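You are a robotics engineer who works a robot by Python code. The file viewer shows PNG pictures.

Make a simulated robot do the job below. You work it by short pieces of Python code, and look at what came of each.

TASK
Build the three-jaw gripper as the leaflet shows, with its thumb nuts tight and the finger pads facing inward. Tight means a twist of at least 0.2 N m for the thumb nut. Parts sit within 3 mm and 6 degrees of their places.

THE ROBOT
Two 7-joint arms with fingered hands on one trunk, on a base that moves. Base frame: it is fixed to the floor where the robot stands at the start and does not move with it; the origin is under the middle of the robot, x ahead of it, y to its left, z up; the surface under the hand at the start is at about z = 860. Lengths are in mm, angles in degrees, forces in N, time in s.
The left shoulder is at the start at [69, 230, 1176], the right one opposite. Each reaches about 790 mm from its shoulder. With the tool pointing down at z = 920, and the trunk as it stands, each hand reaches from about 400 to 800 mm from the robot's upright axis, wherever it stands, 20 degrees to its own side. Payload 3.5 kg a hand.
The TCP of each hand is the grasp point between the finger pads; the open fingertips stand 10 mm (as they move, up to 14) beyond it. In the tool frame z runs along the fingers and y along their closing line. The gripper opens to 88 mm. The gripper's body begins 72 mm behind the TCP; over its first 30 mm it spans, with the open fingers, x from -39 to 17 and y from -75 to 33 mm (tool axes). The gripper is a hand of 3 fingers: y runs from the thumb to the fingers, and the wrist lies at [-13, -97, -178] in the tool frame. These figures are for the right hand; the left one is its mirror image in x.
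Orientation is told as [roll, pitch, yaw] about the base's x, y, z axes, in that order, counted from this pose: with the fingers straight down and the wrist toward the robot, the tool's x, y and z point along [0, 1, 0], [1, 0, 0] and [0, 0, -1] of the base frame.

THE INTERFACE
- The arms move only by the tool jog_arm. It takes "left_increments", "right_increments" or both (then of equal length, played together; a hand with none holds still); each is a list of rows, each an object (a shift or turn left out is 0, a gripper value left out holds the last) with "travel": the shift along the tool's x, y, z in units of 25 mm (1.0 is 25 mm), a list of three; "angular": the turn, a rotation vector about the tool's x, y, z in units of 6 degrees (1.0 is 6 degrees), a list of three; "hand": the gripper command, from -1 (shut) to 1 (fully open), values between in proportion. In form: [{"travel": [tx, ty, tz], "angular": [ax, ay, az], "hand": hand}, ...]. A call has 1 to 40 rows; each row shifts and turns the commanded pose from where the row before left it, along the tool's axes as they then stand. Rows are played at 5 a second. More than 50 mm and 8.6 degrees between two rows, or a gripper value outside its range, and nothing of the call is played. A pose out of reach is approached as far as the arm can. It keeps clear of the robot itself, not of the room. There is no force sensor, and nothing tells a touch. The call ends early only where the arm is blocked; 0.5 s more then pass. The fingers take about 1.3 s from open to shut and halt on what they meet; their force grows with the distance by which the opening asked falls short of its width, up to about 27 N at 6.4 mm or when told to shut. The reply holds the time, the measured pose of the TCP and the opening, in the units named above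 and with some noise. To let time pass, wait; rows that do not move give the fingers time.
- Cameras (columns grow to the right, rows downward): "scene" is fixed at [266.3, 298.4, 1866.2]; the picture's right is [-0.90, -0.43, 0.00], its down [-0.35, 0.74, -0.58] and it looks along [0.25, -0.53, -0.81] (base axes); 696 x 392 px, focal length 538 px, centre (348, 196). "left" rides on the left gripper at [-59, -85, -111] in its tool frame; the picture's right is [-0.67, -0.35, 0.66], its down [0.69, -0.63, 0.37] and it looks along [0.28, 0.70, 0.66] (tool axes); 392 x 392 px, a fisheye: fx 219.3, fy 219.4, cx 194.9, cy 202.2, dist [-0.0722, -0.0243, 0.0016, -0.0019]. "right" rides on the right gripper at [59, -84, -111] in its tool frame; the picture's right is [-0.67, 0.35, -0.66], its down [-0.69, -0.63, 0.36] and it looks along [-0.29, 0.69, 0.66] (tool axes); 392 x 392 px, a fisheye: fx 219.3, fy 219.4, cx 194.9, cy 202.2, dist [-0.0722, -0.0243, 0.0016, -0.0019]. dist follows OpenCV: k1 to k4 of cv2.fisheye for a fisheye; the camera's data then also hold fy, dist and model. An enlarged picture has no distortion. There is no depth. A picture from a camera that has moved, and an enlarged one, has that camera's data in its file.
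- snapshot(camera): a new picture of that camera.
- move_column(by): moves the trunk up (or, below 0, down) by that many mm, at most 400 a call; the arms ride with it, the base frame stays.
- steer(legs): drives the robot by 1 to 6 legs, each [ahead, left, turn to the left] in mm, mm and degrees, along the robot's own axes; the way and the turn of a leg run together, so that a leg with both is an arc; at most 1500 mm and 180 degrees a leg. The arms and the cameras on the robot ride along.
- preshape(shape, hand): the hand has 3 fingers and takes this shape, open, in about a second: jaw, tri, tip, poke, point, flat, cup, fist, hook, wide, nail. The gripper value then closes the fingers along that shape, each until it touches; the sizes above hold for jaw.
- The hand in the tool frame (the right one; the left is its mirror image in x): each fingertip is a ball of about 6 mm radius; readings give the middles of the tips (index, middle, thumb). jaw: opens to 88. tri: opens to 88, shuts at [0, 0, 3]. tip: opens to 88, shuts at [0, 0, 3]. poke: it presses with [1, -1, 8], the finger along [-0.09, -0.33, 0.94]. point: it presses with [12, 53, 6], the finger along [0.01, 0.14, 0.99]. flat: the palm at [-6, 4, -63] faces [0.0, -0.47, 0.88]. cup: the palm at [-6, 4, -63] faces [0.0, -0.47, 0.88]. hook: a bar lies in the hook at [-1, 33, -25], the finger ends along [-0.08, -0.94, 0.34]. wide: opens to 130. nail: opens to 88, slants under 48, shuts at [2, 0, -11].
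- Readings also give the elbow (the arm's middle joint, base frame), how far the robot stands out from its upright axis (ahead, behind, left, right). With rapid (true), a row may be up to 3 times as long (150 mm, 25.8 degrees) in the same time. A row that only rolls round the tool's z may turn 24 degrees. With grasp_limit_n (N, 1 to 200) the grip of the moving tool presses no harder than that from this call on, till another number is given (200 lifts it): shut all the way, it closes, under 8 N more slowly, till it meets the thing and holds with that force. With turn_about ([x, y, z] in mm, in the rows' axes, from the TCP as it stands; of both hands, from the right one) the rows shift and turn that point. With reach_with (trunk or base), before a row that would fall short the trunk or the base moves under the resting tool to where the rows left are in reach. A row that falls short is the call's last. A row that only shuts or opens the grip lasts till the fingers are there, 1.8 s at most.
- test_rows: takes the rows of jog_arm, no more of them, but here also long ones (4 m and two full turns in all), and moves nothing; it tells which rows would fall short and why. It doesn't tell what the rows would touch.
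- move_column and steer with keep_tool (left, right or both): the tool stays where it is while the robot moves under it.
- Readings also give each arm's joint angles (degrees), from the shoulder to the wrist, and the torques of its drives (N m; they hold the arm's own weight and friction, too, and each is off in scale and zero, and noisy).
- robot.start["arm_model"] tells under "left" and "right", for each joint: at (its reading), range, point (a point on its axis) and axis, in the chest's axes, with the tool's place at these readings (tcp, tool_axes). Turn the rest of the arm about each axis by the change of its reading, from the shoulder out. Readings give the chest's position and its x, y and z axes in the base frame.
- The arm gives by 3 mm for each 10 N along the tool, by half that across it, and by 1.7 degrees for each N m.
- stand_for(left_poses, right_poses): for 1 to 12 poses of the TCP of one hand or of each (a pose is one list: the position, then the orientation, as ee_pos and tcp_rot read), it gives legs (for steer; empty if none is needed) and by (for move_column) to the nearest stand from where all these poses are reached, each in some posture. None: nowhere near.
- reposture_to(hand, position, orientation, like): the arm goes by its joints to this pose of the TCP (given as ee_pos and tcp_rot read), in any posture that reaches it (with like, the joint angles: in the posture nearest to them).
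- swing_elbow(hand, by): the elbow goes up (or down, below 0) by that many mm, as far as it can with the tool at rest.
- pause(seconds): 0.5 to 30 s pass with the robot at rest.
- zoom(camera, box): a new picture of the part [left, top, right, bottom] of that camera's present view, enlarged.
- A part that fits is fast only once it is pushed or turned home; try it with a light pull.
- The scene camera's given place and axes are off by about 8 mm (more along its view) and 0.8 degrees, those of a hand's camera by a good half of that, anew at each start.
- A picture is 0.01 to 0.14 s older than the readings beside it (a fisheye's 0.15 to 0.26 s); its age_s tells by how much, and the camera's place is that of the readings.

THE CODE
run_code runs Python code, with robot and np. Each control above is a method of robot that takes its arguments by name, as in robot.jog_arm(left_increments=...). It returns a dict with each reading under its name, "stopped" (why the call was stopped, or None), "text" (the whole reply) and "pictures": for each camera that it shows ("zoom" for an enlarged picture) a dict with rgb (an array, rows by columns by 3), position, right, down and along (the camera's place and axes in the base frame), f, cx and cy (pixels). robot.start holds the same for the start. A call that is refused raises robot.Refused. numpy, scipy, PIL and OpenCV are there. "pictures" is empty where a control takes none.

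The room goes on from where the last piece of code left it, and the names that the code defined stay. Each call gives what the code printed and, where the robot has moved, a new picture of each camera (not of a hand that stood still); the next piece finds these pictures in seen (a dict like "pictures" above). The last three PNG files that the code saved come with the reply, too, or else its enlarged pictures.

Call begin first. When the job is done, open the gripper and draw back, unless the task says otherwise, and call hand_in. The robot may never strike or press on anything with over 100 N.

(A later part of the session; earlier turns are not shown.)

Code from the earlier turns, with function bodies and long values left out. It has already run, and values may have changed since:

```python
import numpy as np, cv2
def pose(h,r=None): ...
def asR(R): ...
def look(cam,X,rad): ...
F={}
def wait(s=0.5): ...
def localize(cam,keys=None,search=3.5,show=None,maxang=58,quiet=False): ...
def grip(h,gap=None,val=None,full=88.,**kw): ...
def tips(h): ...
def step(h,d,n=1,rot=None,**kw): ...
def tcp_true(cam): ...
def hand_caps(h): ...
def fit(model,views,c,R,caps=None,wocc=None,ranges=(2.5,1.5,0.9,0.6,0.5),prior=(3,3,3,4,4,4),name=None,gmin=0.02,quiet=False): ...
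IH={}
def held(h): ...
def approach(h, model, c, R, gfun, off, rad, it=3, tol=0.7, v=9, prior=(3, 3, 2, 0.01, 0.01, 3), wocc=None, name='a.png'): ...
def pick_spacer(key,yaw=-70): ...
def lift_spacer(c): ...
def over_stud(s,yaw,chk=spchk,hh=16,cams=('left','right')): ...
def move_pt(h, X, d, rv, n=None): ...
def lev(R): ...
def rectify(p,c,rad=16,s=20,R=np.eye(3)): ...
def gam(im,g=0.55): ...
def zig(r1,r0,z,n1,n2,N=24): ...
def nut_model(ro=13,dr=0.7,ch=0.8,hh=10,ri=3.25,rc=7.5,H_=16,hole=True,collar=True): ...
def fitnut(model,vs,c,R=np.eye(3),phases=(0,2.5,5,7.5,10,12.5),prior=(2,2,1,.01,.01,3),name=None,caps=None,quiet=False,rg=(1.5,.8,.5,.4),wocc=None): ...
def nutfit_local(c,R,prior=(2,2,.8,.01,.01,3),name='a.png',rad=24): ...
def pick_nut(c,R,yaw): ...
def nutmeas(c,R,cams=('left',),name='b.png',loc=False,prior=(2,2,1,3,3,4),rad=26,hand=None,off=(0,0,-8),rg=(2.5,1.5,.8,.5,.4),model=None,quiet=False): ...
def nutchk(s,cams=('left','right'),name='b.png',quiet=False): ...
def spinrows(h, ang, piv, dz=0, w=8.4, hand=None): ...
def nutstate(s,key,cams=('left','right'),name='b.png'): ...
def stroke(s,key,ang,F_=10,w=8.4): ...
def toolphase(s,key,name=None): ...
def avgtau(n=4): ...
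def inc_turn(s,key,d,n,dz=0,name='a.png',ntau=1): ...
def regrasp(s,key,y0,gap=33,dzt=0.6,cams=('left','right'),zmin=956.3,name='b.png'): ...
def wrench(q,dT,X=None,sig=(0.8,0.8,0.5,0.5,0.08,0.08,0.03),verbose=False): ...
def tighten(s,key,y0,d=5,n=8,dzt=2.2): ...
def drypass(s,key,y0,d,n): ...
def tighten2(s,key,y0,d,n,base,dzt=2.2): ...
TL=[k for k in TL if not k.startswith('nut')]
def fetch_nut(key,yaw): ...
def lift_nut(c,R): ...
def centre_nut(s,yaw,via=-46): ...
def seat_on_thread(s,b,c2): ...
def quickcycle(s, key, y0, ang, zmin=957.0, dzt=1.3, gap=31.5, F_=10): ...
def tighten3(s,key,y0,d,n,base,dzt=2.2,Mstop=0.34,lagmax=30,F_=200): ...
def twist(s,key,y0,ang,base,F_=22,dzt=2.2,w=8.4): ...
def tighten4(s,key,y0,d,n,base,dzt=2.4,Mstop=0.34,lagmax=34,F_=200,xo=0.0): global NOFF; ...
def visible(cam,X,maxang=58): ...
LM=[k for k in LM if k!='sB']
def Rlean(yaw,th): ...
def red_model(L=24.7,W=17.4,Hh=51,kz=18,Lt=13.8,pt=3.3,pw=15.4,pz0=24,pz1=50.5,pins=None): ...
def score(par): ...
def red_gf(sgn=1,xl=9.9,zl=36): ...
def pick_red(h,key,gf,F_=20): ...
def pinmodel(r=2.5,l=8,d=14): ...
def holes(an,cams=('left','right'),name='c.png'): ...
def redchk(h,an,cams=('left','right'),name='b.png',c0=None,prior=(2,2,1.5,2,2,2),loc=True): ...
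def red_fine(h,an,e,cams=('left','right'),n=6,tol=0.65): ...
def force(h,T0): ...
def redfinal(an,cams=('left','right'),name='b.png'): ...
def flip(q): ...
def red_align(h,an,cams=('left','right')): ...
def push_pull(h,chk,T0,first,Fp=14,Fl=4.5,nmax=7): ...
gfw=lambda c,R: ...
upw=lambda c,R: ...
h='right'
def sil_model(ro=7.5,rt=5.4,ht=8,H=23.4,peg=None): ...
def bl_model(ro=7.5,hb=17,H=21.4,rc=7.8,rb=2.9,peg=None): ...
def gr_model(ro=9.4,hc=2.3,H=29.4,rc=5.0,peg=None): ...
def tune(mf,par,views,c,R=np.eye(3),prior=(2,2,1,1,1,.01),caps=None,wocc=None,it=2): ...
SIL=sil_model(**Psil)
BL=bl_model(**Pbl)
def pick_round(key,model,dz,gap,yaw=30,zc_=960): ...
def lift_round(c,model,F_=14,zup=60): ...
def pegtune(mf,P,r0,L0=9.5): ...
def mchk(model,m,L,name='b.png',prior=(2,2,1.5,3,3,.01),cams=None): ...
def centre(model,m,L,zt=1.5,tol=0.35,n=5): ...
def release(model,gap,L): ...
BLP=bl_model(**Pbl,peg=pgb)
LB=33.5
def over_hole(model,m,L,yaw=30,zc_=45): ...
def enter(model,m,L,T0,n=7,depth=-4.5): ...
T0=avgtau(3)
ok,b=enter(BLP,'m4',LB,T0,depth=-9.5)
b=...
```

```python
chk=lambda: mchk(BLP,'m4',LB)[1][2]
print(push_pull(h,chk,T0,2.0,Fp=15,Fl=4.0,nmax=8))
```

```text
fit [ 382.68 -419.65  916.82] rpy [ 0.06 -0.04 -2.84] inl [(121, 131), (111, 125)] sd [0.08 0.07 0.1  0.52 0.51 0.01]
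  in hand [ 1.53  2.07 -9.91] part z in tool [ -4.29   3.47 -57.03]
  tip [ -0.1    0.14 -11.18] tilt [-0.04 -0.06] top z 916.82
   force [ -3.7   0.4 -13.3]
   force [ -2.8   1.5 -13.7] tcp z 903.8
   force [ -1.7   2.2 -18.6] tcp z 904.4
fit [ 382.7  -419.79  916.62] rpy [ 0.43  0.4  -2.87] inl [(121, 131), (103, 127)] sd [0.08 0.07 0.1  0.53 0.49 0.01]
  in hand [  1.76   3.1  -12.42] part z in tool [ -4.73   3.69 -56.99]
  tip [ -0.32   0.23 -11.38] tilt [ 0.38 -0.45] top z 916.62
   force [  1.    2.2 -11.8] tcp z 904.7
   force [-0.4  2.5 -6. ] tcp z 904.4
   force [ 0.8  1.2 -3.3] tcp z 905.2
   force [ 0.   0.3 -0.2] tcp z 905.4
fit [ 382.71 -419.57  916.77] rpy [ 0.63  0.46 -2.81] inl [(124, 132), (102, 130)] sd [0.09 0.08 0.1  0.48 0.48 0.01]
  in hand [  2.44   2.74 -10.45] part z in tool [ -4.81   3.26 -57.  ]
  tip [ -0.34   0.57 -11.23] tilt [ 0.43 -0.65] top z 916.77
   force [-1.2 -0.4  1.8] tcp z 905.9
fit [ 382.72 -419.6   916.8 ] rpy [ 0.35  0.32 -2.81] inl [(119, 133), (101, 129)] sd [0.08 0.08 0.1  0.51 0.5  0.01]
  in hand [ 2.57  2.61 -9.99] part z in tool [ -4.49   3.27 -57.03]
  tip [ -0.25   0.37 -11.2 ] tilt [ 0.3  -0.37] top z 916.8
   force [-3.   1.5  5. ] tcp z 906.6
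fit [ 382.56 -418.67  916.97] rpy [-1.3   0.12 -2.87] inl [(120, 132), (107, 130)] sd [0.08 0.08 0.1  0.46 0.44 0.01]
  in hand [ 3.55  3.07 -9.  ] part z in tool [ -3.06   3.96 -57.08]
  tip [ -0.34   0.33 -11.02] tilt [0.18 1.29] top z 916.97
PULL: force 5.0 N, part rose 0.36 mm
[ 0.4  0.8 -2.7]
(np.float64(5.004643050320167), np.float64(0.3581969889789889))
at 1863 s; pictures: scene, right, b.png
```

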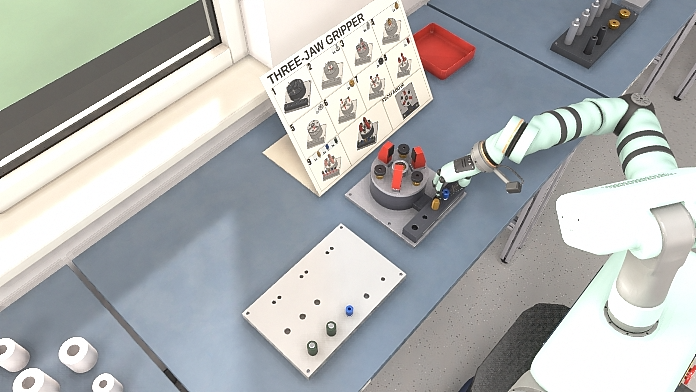

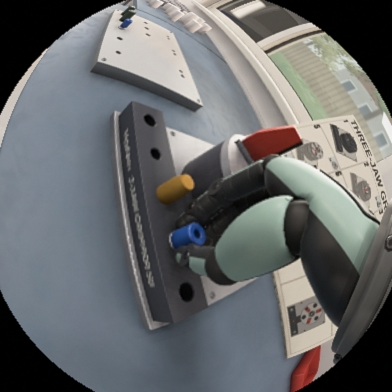

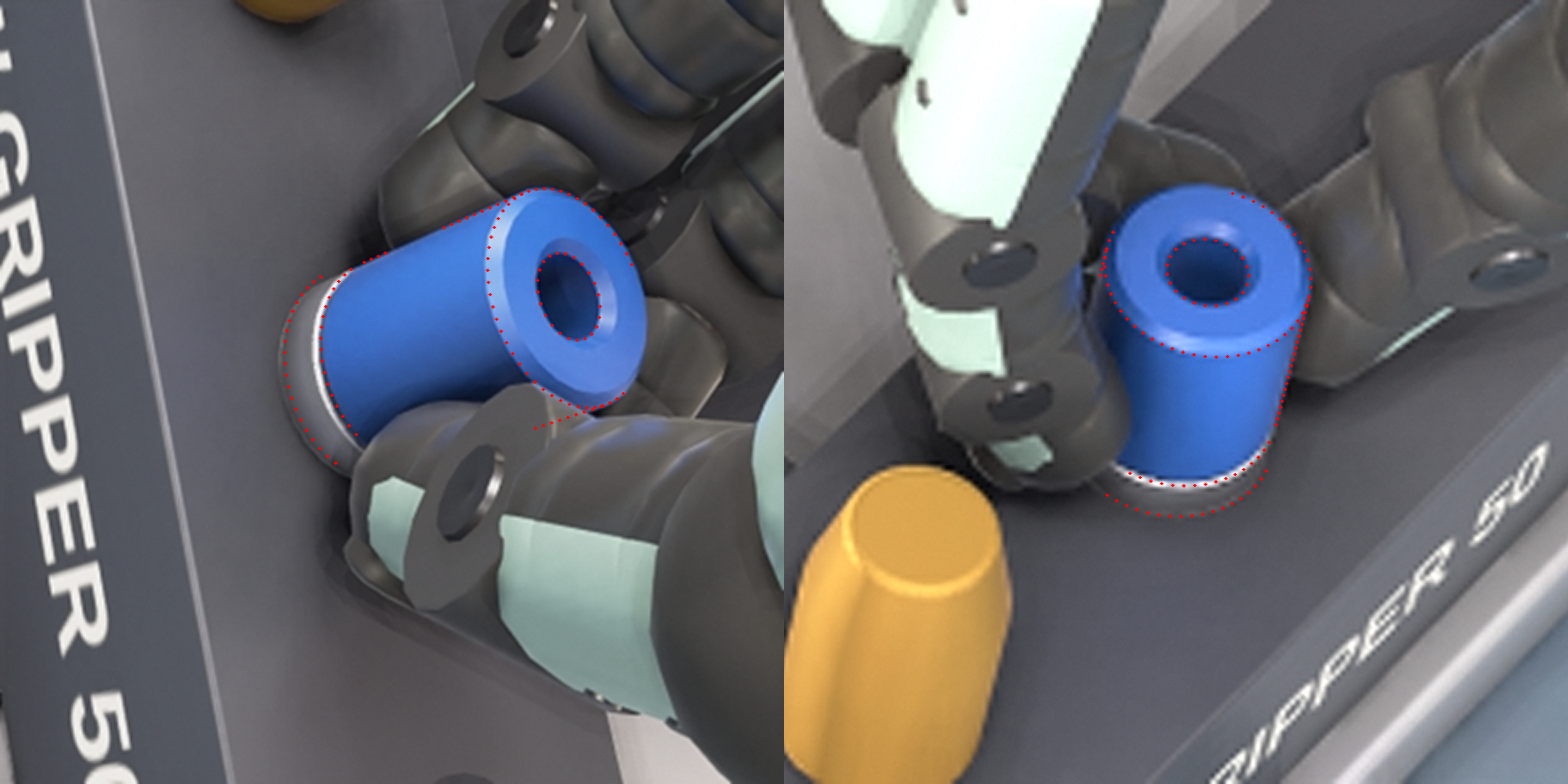

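```python
c,R=held(h); grip(h,21); wait()
def regrip_on(model,c,dz,yaw):
    for k in (h,'scene'): localize(k,quiet=True)
    c,R=fit(model,[look(k,c-[0,0,12],24) for k in (h,'scene')],c,np.eye(3),caps=hand_caps(h),prior=(2,2,1.5,3,3,.01),name='c.png')
    gf=lambda c,R:(c+np.array([0,0,-dz])-asR(yaw)@np.array([0.3,0.8,0]),asR(yaw))
    c,_=approach(h,model,c,np.eye(3),gf,(0,0,-12),24,it=3,prior=(2,2,.8,.01,.01,.01),tol=0.8)
    p,Rt=tcp_true(h); print('in tool',Rt.T@(c-p)); IH[h]=(Rt.T@(c-p),Rt.T); return c
c=regrip_on(BL,c,4.0,27)
T0=avgtau(4)
grip(h,val=-1,grasp_limit_n=20); wait(1.0); tips(h); chk(); print(force(h,T0).round(1))
```

```text
right gap 22.4 [[7.5, 16.2, 3.8], [-7.5, 18.9, 2.2], [-0.4, -17.0, 2.0]]
fit [ 382.83 -418.84  916.85] rpy [-1.81  0.5  -0.01] inl [(162, 178), (135, 165)] sd [0.08 0.08 0.09 0.39 0.4  0.01]
  approach err [0.28 3.67 6.18]
  approach err [ 0.23 -0.15 -0.8 ]
  approach err [-1.63  0.29  2.44]
  approach err [-0.23 -0.06 -0.07]
  part [ 381.43 -417.46  917.4 ] [-0.  0.  0.] [(136, 154)]
in tool [ 0.35  0.58 -3.93]
right gap 7.4 [[8.7, 7.4, 2.8], [-7.8, 10.3, 2.7], [1.2, -8.8, 2.0]]
right gap 7.4 [[8.7, 7.4, 2.8], [-7.8, 10.3, 2.7], [1.2, -8.8, 2.0]]
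fit [ 383.19 -419.28  917.02] rpy [-0.28  1.8  -0.01] inl [(60, 73), (59, 73)] sd [0.13 0.13 0.18 0.61 0.64 0.01]
  in hand [-0.58  1.35 -3.15] part z in tool [ -0.63   1.94 -57.26]
  tip [ -0.66   0.31 -10.97] tilt [1.8  0.28] top z 917.02
[-0.5  1.6  3.4]
at 1873 s; pictures: scene, right, c.png, a.png, b.png
```

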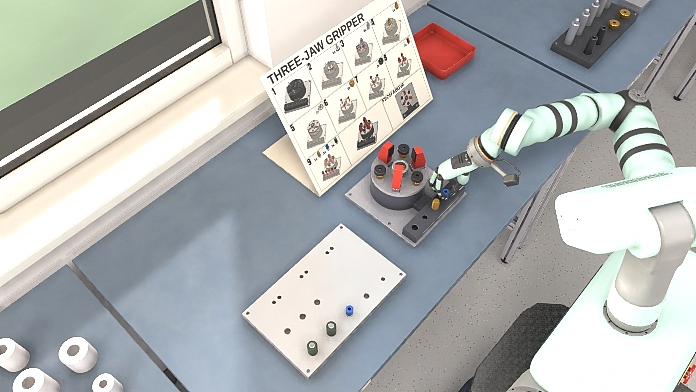

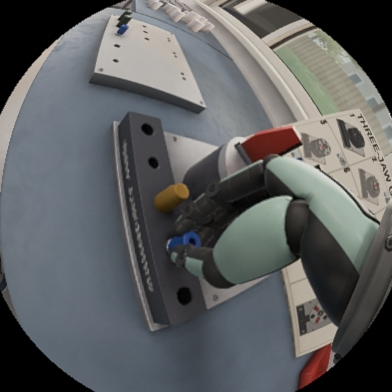

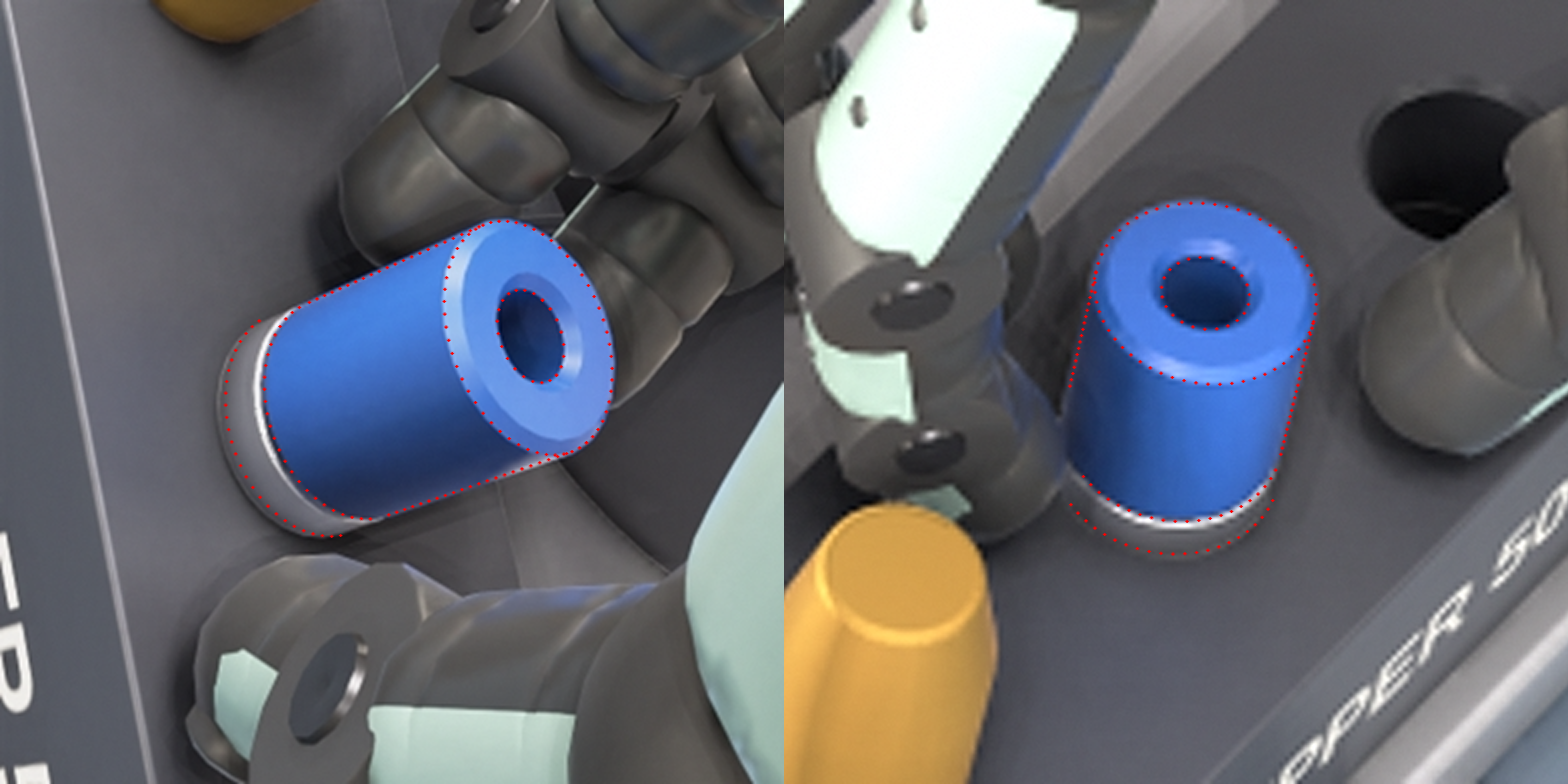

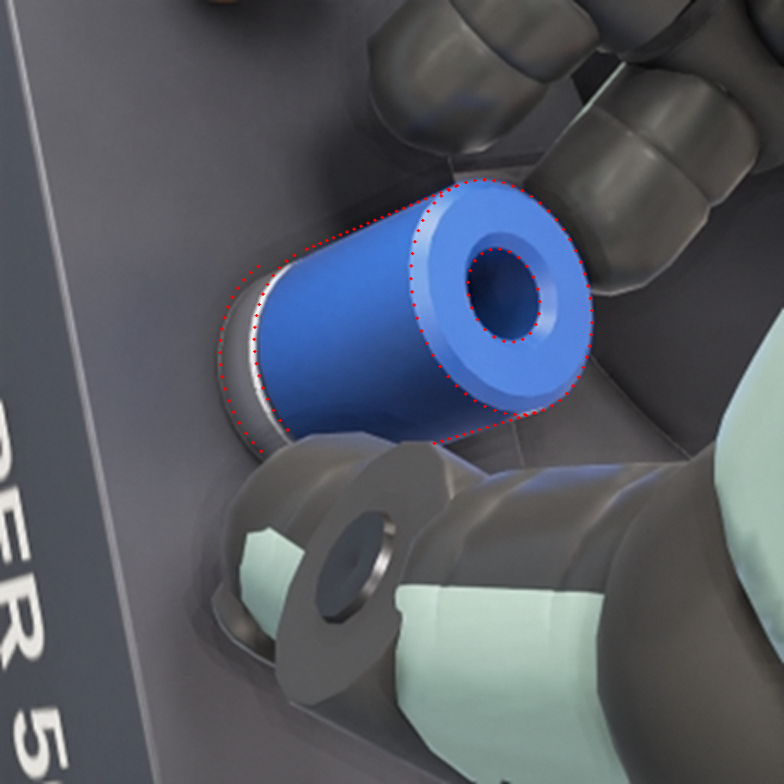

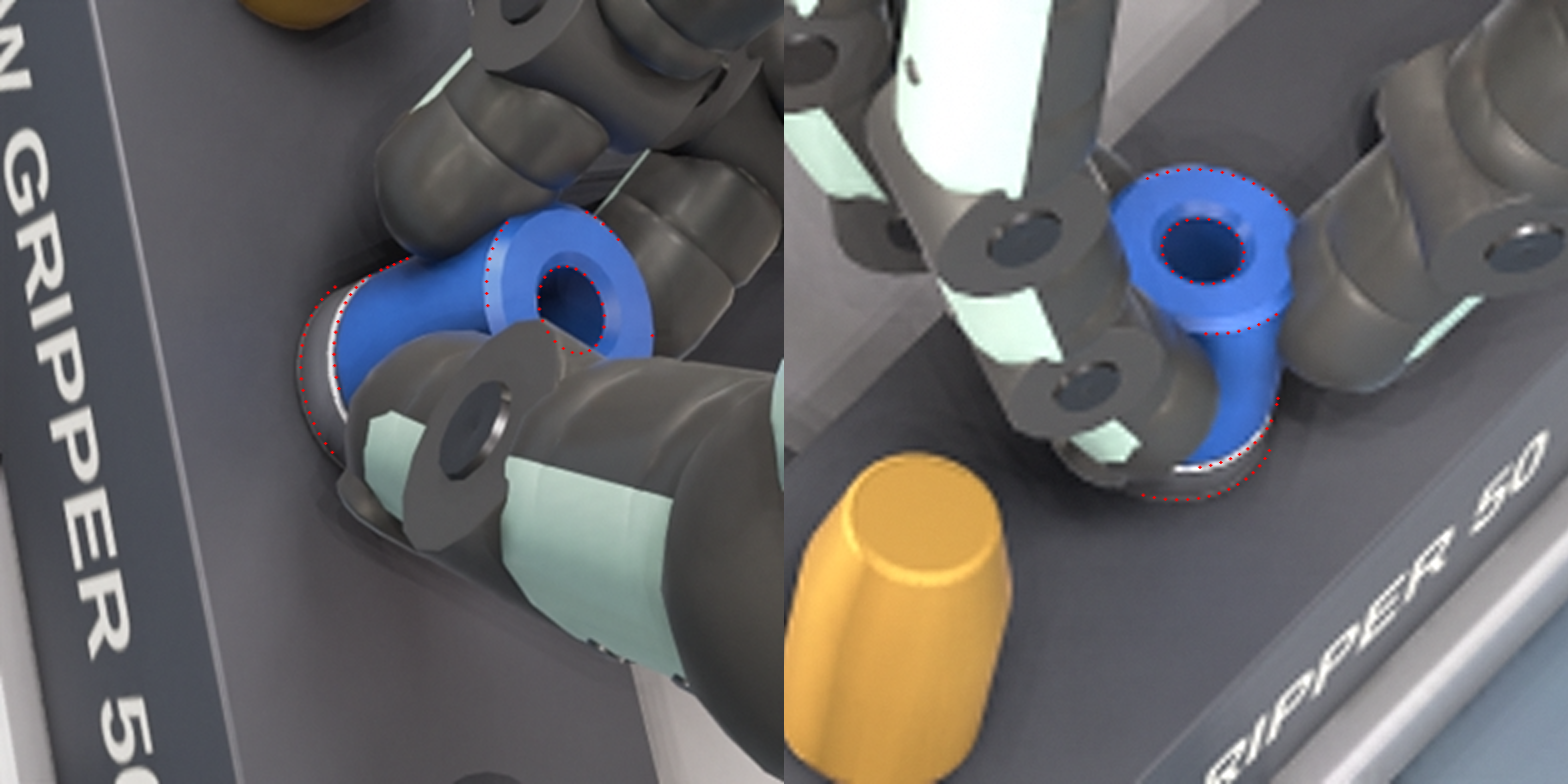

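```python
print(push_pull(h,chk,T0,5.0,Fp=20,Fl=4.5,nmax=9))
```

```text
fit [ 383.25 -418.95  916.97] rpy [-1.47  2.01 -0.07] inl [(59, 71), (64, 70)] sd [0.13 0.14 0.18 0.67 0.66 0.01]
  in hand [-0.69  1.23 -4.09] part z in tool [  0.23   2.85 -57.23]
  tip [ -0.73  -0.06 -10.99] tilt [2.02 1.47] top z 916.97
   force [-1.4  1.4 -6.6]
   force [-2.6  1.6 -9. ] tcp z 912.1
   force [ -3.1   1.9 -12.5] tcp z 912.0
   force [ -2.3   1.  -16.4] tcp z 909.5
   force [ -3.7   1.5 -17.1] tcp z 909.3
   force [  0.2   0.9 -18.4] tcp z 907.4
   force [ -2.7  -4.2 -14.2] tcp z 904.0
   force [ -1.3  -4.3 -18.2] tcp z 901.8
   force [ -7.2 -10.1 -17.3] tcp z 901.1
   force [ -5.5  -8.4 -23.8] tcp z 901.0
fit [ 383.4  -414.04  905.4 ] rpy [-1.11  1.54  0.14] inl [(0, 0), (5, 7)] sd [1.51 1.05 1.31 2.97 2.98 0.01]
  in hand [ 0.29  1.66 -3.64] part z in tool [ -0.02   2.73 -57.24]
  tip [ -0.29   5.07 -22.58] tilt [1.54 1.12] top z 905.4
   force [ -7.7  -6.9 -18.7] tcp z 900.9
   force [ -7.1  -7.4 -12.1] tcp z 902.6
   force [-7.9 -7.6 -6.2] tcp z 902.5
   force [-8.6 -7.1 -3.3] tcp z 904.2
   force [-8.9 -7.  -1.2] tcp z 904.3
fit [ 384.64 -414.32  907.67] rpy [-0.87  2.    0.09] inl [(0, 0), (2, 7)] sd [1.93 1.07 1.32 2.97 3.   0.01]
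  in hand [ 1.29  2.49 -3.13] part z in tool [ -0.25   2.52 -57.24]
  tip [  0.68   4.92 -20.31] tilt [1.99 0.88] top z 907.67
fit [ 384.87 -414.23  907.64] rpy [-0.86  1.94  0.09] inl [(0, 0), (2, 6)] sd [1.95 1.06 1.32 2.97 3.   0.01]
  in hand [ 1.26  2.74 -3.1 ] part z in tool [ -0.24   2.46 -57.25]
  tip [  0.94   5.02 -20.34] tilt [1.94 0.87] top z 907.64
PULL: force -1.2 N, part rose 2.24 mm
[ -9.9  -9.6 -13.5]
(np.float64(-1.2495500047959143), np.float64(2.2391388712400158))
at 1892 s; pictures: scene, right, b.png
```

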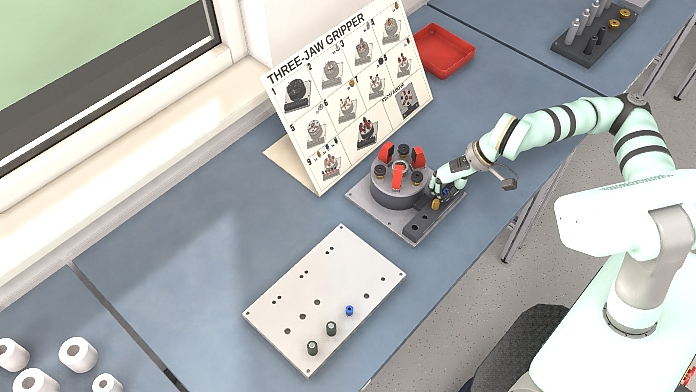

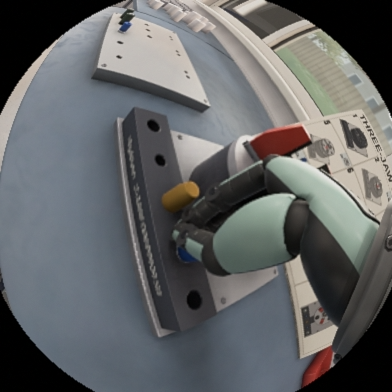

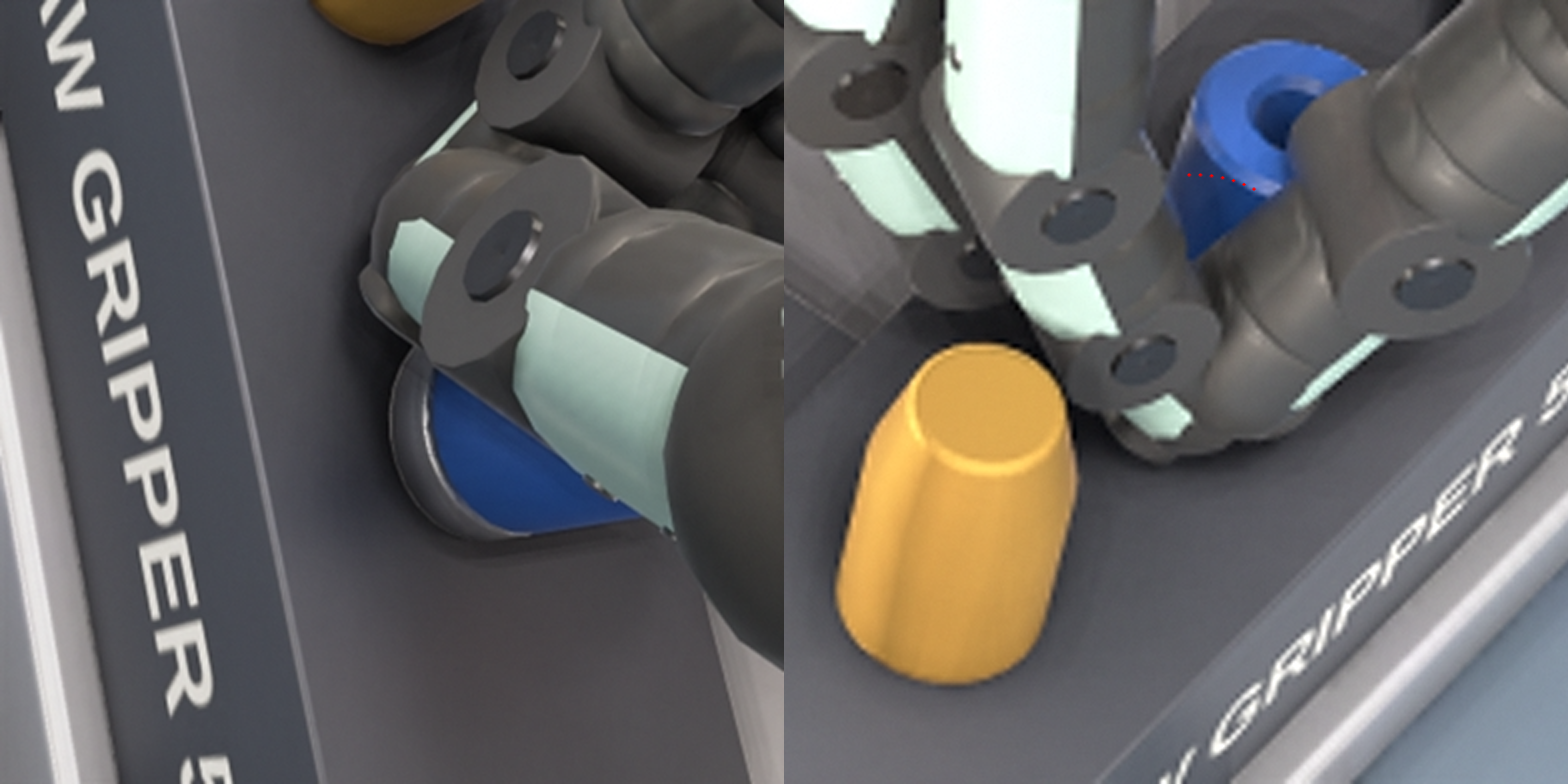

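```python
step(h,(0,0,5),n=2); grip(h,19); wait(); print(pose(h)[0],force(h,T0).round(1))
step(h,(0,0,16),n=3); step(h,(0,0,40),n=2); wait()
for k in (h,'scene'): localize(k,quiet=True)
def part_at(model,m,ztop,name='c.png'):
    c=np.r_[F[m][:2],ztop]
    c,R=fit(model,[look(k,c-[0,0,12],24) for k in (h,'scene')],c,np.eye(3),caps=hand_caps(h),prior=(2,2,1.5,3,3,.01),name=name)
    print(m,'off',(c[:2]-F[m][:2]),'top',c[2].round(2),'tilt',R[:2,2]*57.3); return c,R
part_at(SIL,'m3',919,'b.png'); c,R=part_at(BL,'m4',916.8)
```

```text
right gap 19.9 [[6.2, 14.2, 2.8], [-6.9, 15.2, 2.7], [-1.6, -16.1, 2.1]]
[ 380.8 -419.5  904. ] [-0.2 -0.2 -4.9]
fit [ 392.69 -386.01  918.9 ] rpy [-0.14  0.36 -0.  ] inl [(125, 129), (115, 130)] sd [0.09 0.08 0.12 0.31 0.33 0.01]
m3 off [0.07 0.16] top 918.9 tilt [0.36 0.14]
fit [ 383.03 -420.15  917.25] rpy [1.   0.89 0.01] inl [(175, 177), (148, 180)] sd [0.07 0.07 0.11 0.38 0.37 0.01]
m4 off [ 0.24 -0.4 ] top 917.25 tilt [ 0.89 -1.  ]
at 1897 s; pictures: scene, right, b.png, c.png
```

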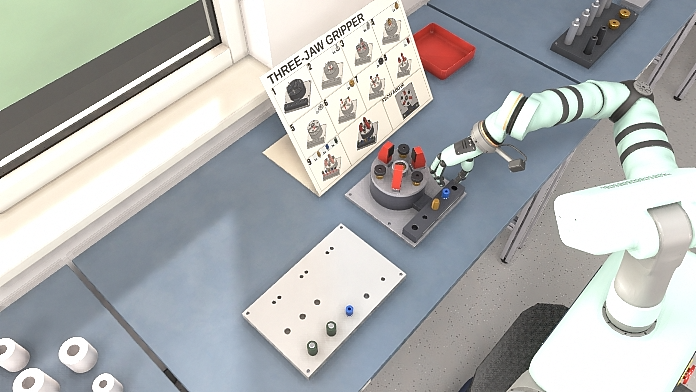

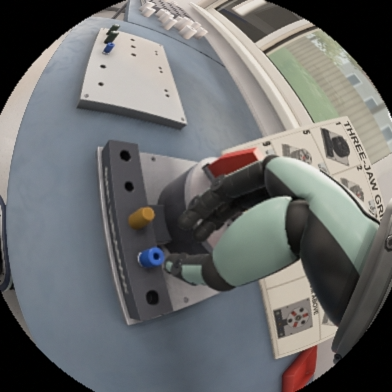

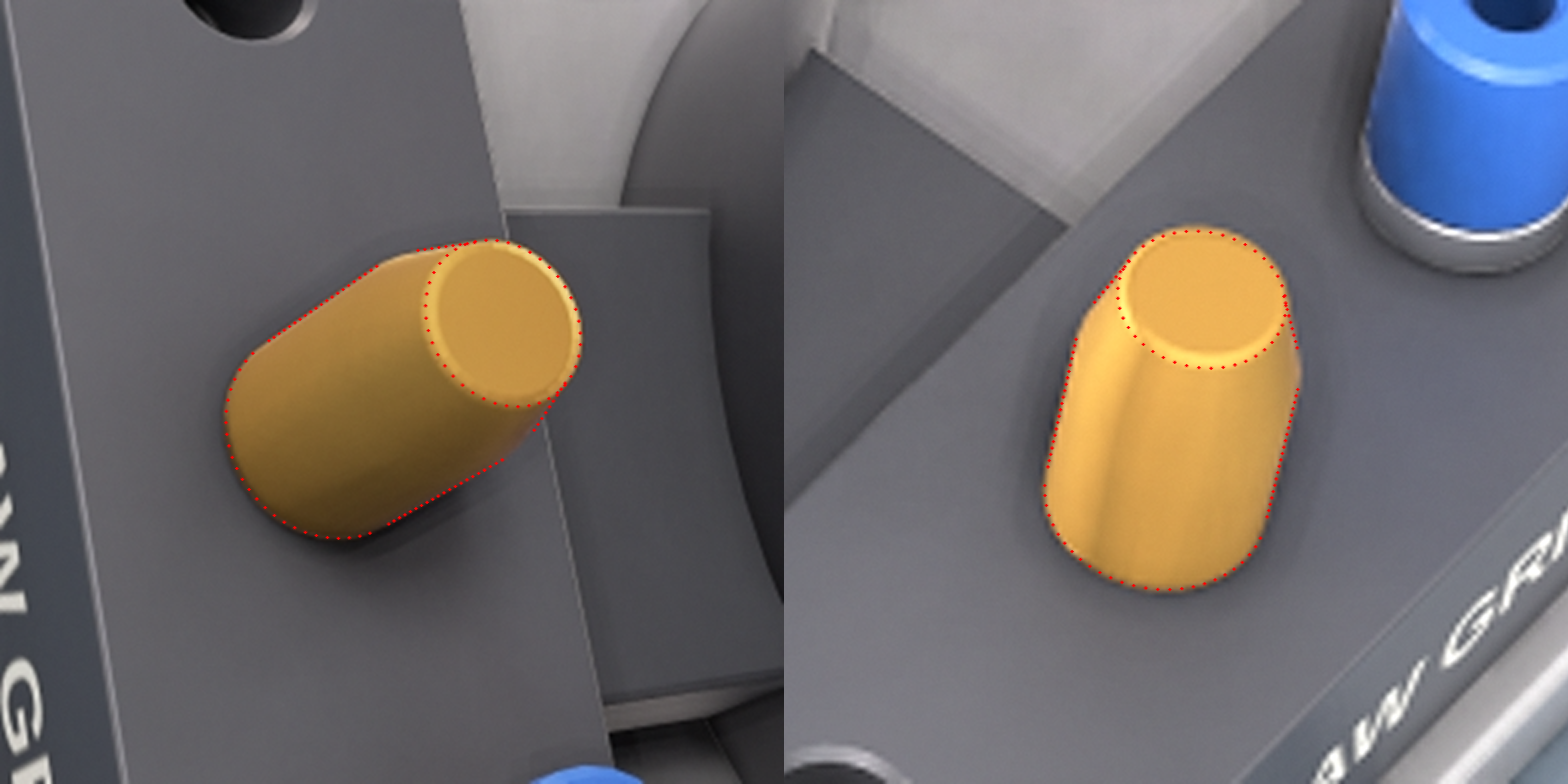

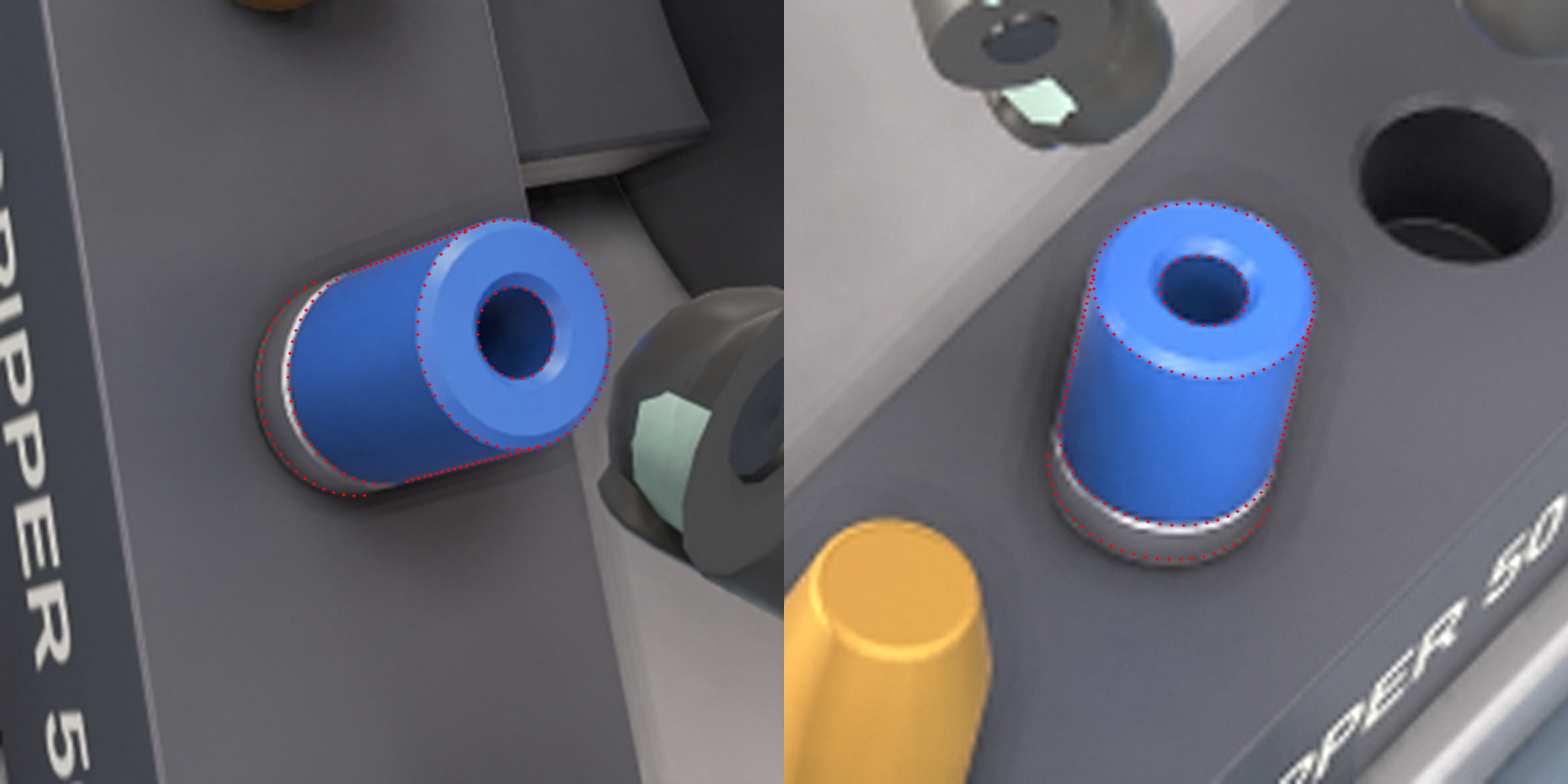

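```python
TL.remove('bl1')
step(h,(0,0,12))
c=pick_round('bl1',BL,6.0,28,zc_=975)
```

```text
right gap 24.4 [[7.9, 19.8, 3.0], [-6.8, 20.0, 3.5], [-0.4, -21.5, 2.8]]
right at [449.42 -91.51 976.24] [-0.   -0.22 29.84] err [-4.28  0.19  1.24] q [105.2, 16.7, -62.0, 95.5, 90.4, -93.9, 82.0]
right at [454.27 -91.95 929.14] [ 0.01  0.44 30.38] err [ 0.57 -0.25  1.14] q [100.0, 15.4, -64.9, 94.9, 84.2, -90.2, 79.7]
loc right ['TFR', 'TNL', 'gr1', 'gr2'] rot [ 0.05 -0.    0.01] shift [ 1.03  0.07 -0.68] res 0.83
fit [453.77 -91.73 899.94] rpy [-0.  0. -0.] inl [(159, 172)] sd [0.35 0.06 0.54 0.01 0.01 0.01]
  approach err [ -2.4   -0.33 -16.52]
  approach err [-0.32 -0.8   0.24]
  part [454.59 -91.46 900.13] [-0. -0. -0.] [(148, 159)]
  approach err [ -0.32  -0.8  -17.76]
  approach err [-0.18 -0.12  0.19]
  part [453.25 -91.09 900.11] [-0.  0.  0.] [(165, 177)]
in tool [-0.    0.79 -6.19]
at 1906 s; pictures: scene, right, a.png
```

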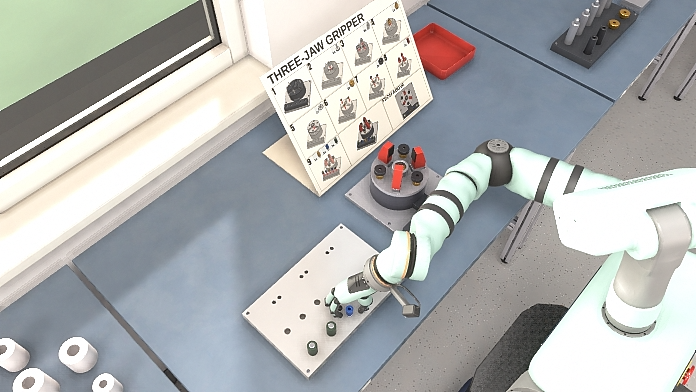

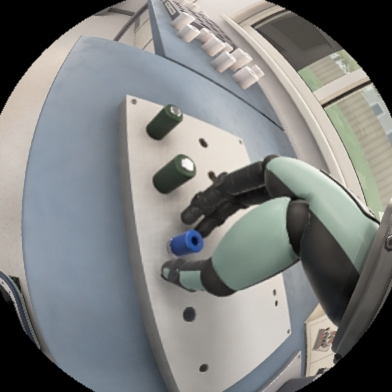

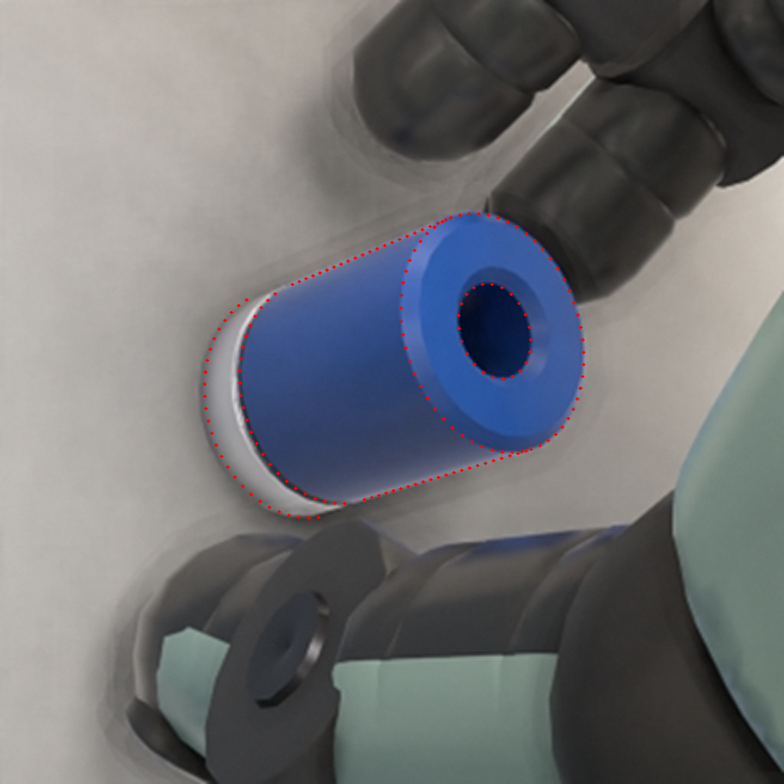

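```python
c2,R2=lift_round(c,BLP,F_=14,zup=72)
LM.remove('m2')
b,c2,R2=over_hole(BLP,'m2',LB,yaw=27)
```

```text
right gap 6.9 [[6.9, 10.7, 3.2], [-8.5, 11.6, 4.9], [0.0, -8.6, 3.3]]
right gap 6.2 [[8.7, 10.3, 3.4], [-8.2, 10.0, 4.2], [1.0, -9.4, 1.8]]
right gap 5.2 [[7.3, 9.8, 2.7], [-8.1, 10.1, 4.6], [0.4, -9.5, 3.1]]
loc right ['TFR', 'TNL', 'gr1', 'gr2', 'FL'] rot [ 0.   -0.02  0.04] shift [ 0.21 -1.35 -0.9 ] res 0.7
fit [454.8  -92.08 972.37] rpy [0.76 2.63 0.02] inl [(98, 123), (118, 133)] sd [0.09 0.08 0.15 0.35 0.29 0.01]
  in hand [-0.25  1.72 -6.05] part z in tool [ -1.91   1.89 -57.24]
right at [ 401.06 -353.86  965.94] [-1.68 -1.76 27.23] err [-0.01 -0.65 -0.96] q [82.2, 63.0, -48.4, 127.6, 97.1, -86.7, 63.9]
fit [ 403.04 -353.02  972.55] rpy [ 1.53  0.91 -2.65] inl [(103, 118), (112, 122)] sd [0.09 0.09 0.12 0.28 0.25 0.01]
  in hand [-0.98  1.78 -6.1 ] part z in tool [ -3.47   1.82 -57.17]
  tip [ 0.11  0.46 44.57] tilt [ 0.84 -1.57] top z 972.55
right at [ 402.02 -353.56  926.73] [-3.54 -2.24 26.82] err [ 1.26 -0.81 -1.07] q [77.3, 61.3, -50.9, 129.3, 87.9, -85.5, 64.9]
fit [ 403.96 -353.48  932.85] rpy [ 0.49  0.04 -3.15] inl [(98, 113), (96, 116)] sd [0.09 0.1  0.13 0.26 0.29 0.01]
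  in hand [-1.23  2.02 -5.81] part z in tool [ -3.98   2.03 -57.13]
  tip [ 1.51 -0.63  4.85] tilt [ 0.01 -0.49] top z 932.85
fit [ 403.05 -353.4   930.91] rpy [ 1.16 -0.7  -3.15] inl [(107, 123), (114, 134)] sd [0.09 0.09 0.12 0.25 0.29 0.01]
  in hand [-0.62  1.2  -5.87] part z in tool [ -4.14   0.9  -57.14]
  tip [ 1.06 -0.17  2.92] tilt [-0.77 -1.12] top z 930.91
fit [ 402.06 -352.85  930.48] rpy [ 1.2  -0.77 -3.17] inl [(106, 123), (116, 133)] sd [0.09 0.09 0.12 0.26 0.28 0.01]
  in hand [-0.66  1.25 -5.83] part z in tool [ -4.22   0.91 -57.14]
  tip [0.09 0.4  2.49] tilt [-0.83 -1.16] top z 930.48
at 1918 s; pictures: scene, right, a.png, b.png
```

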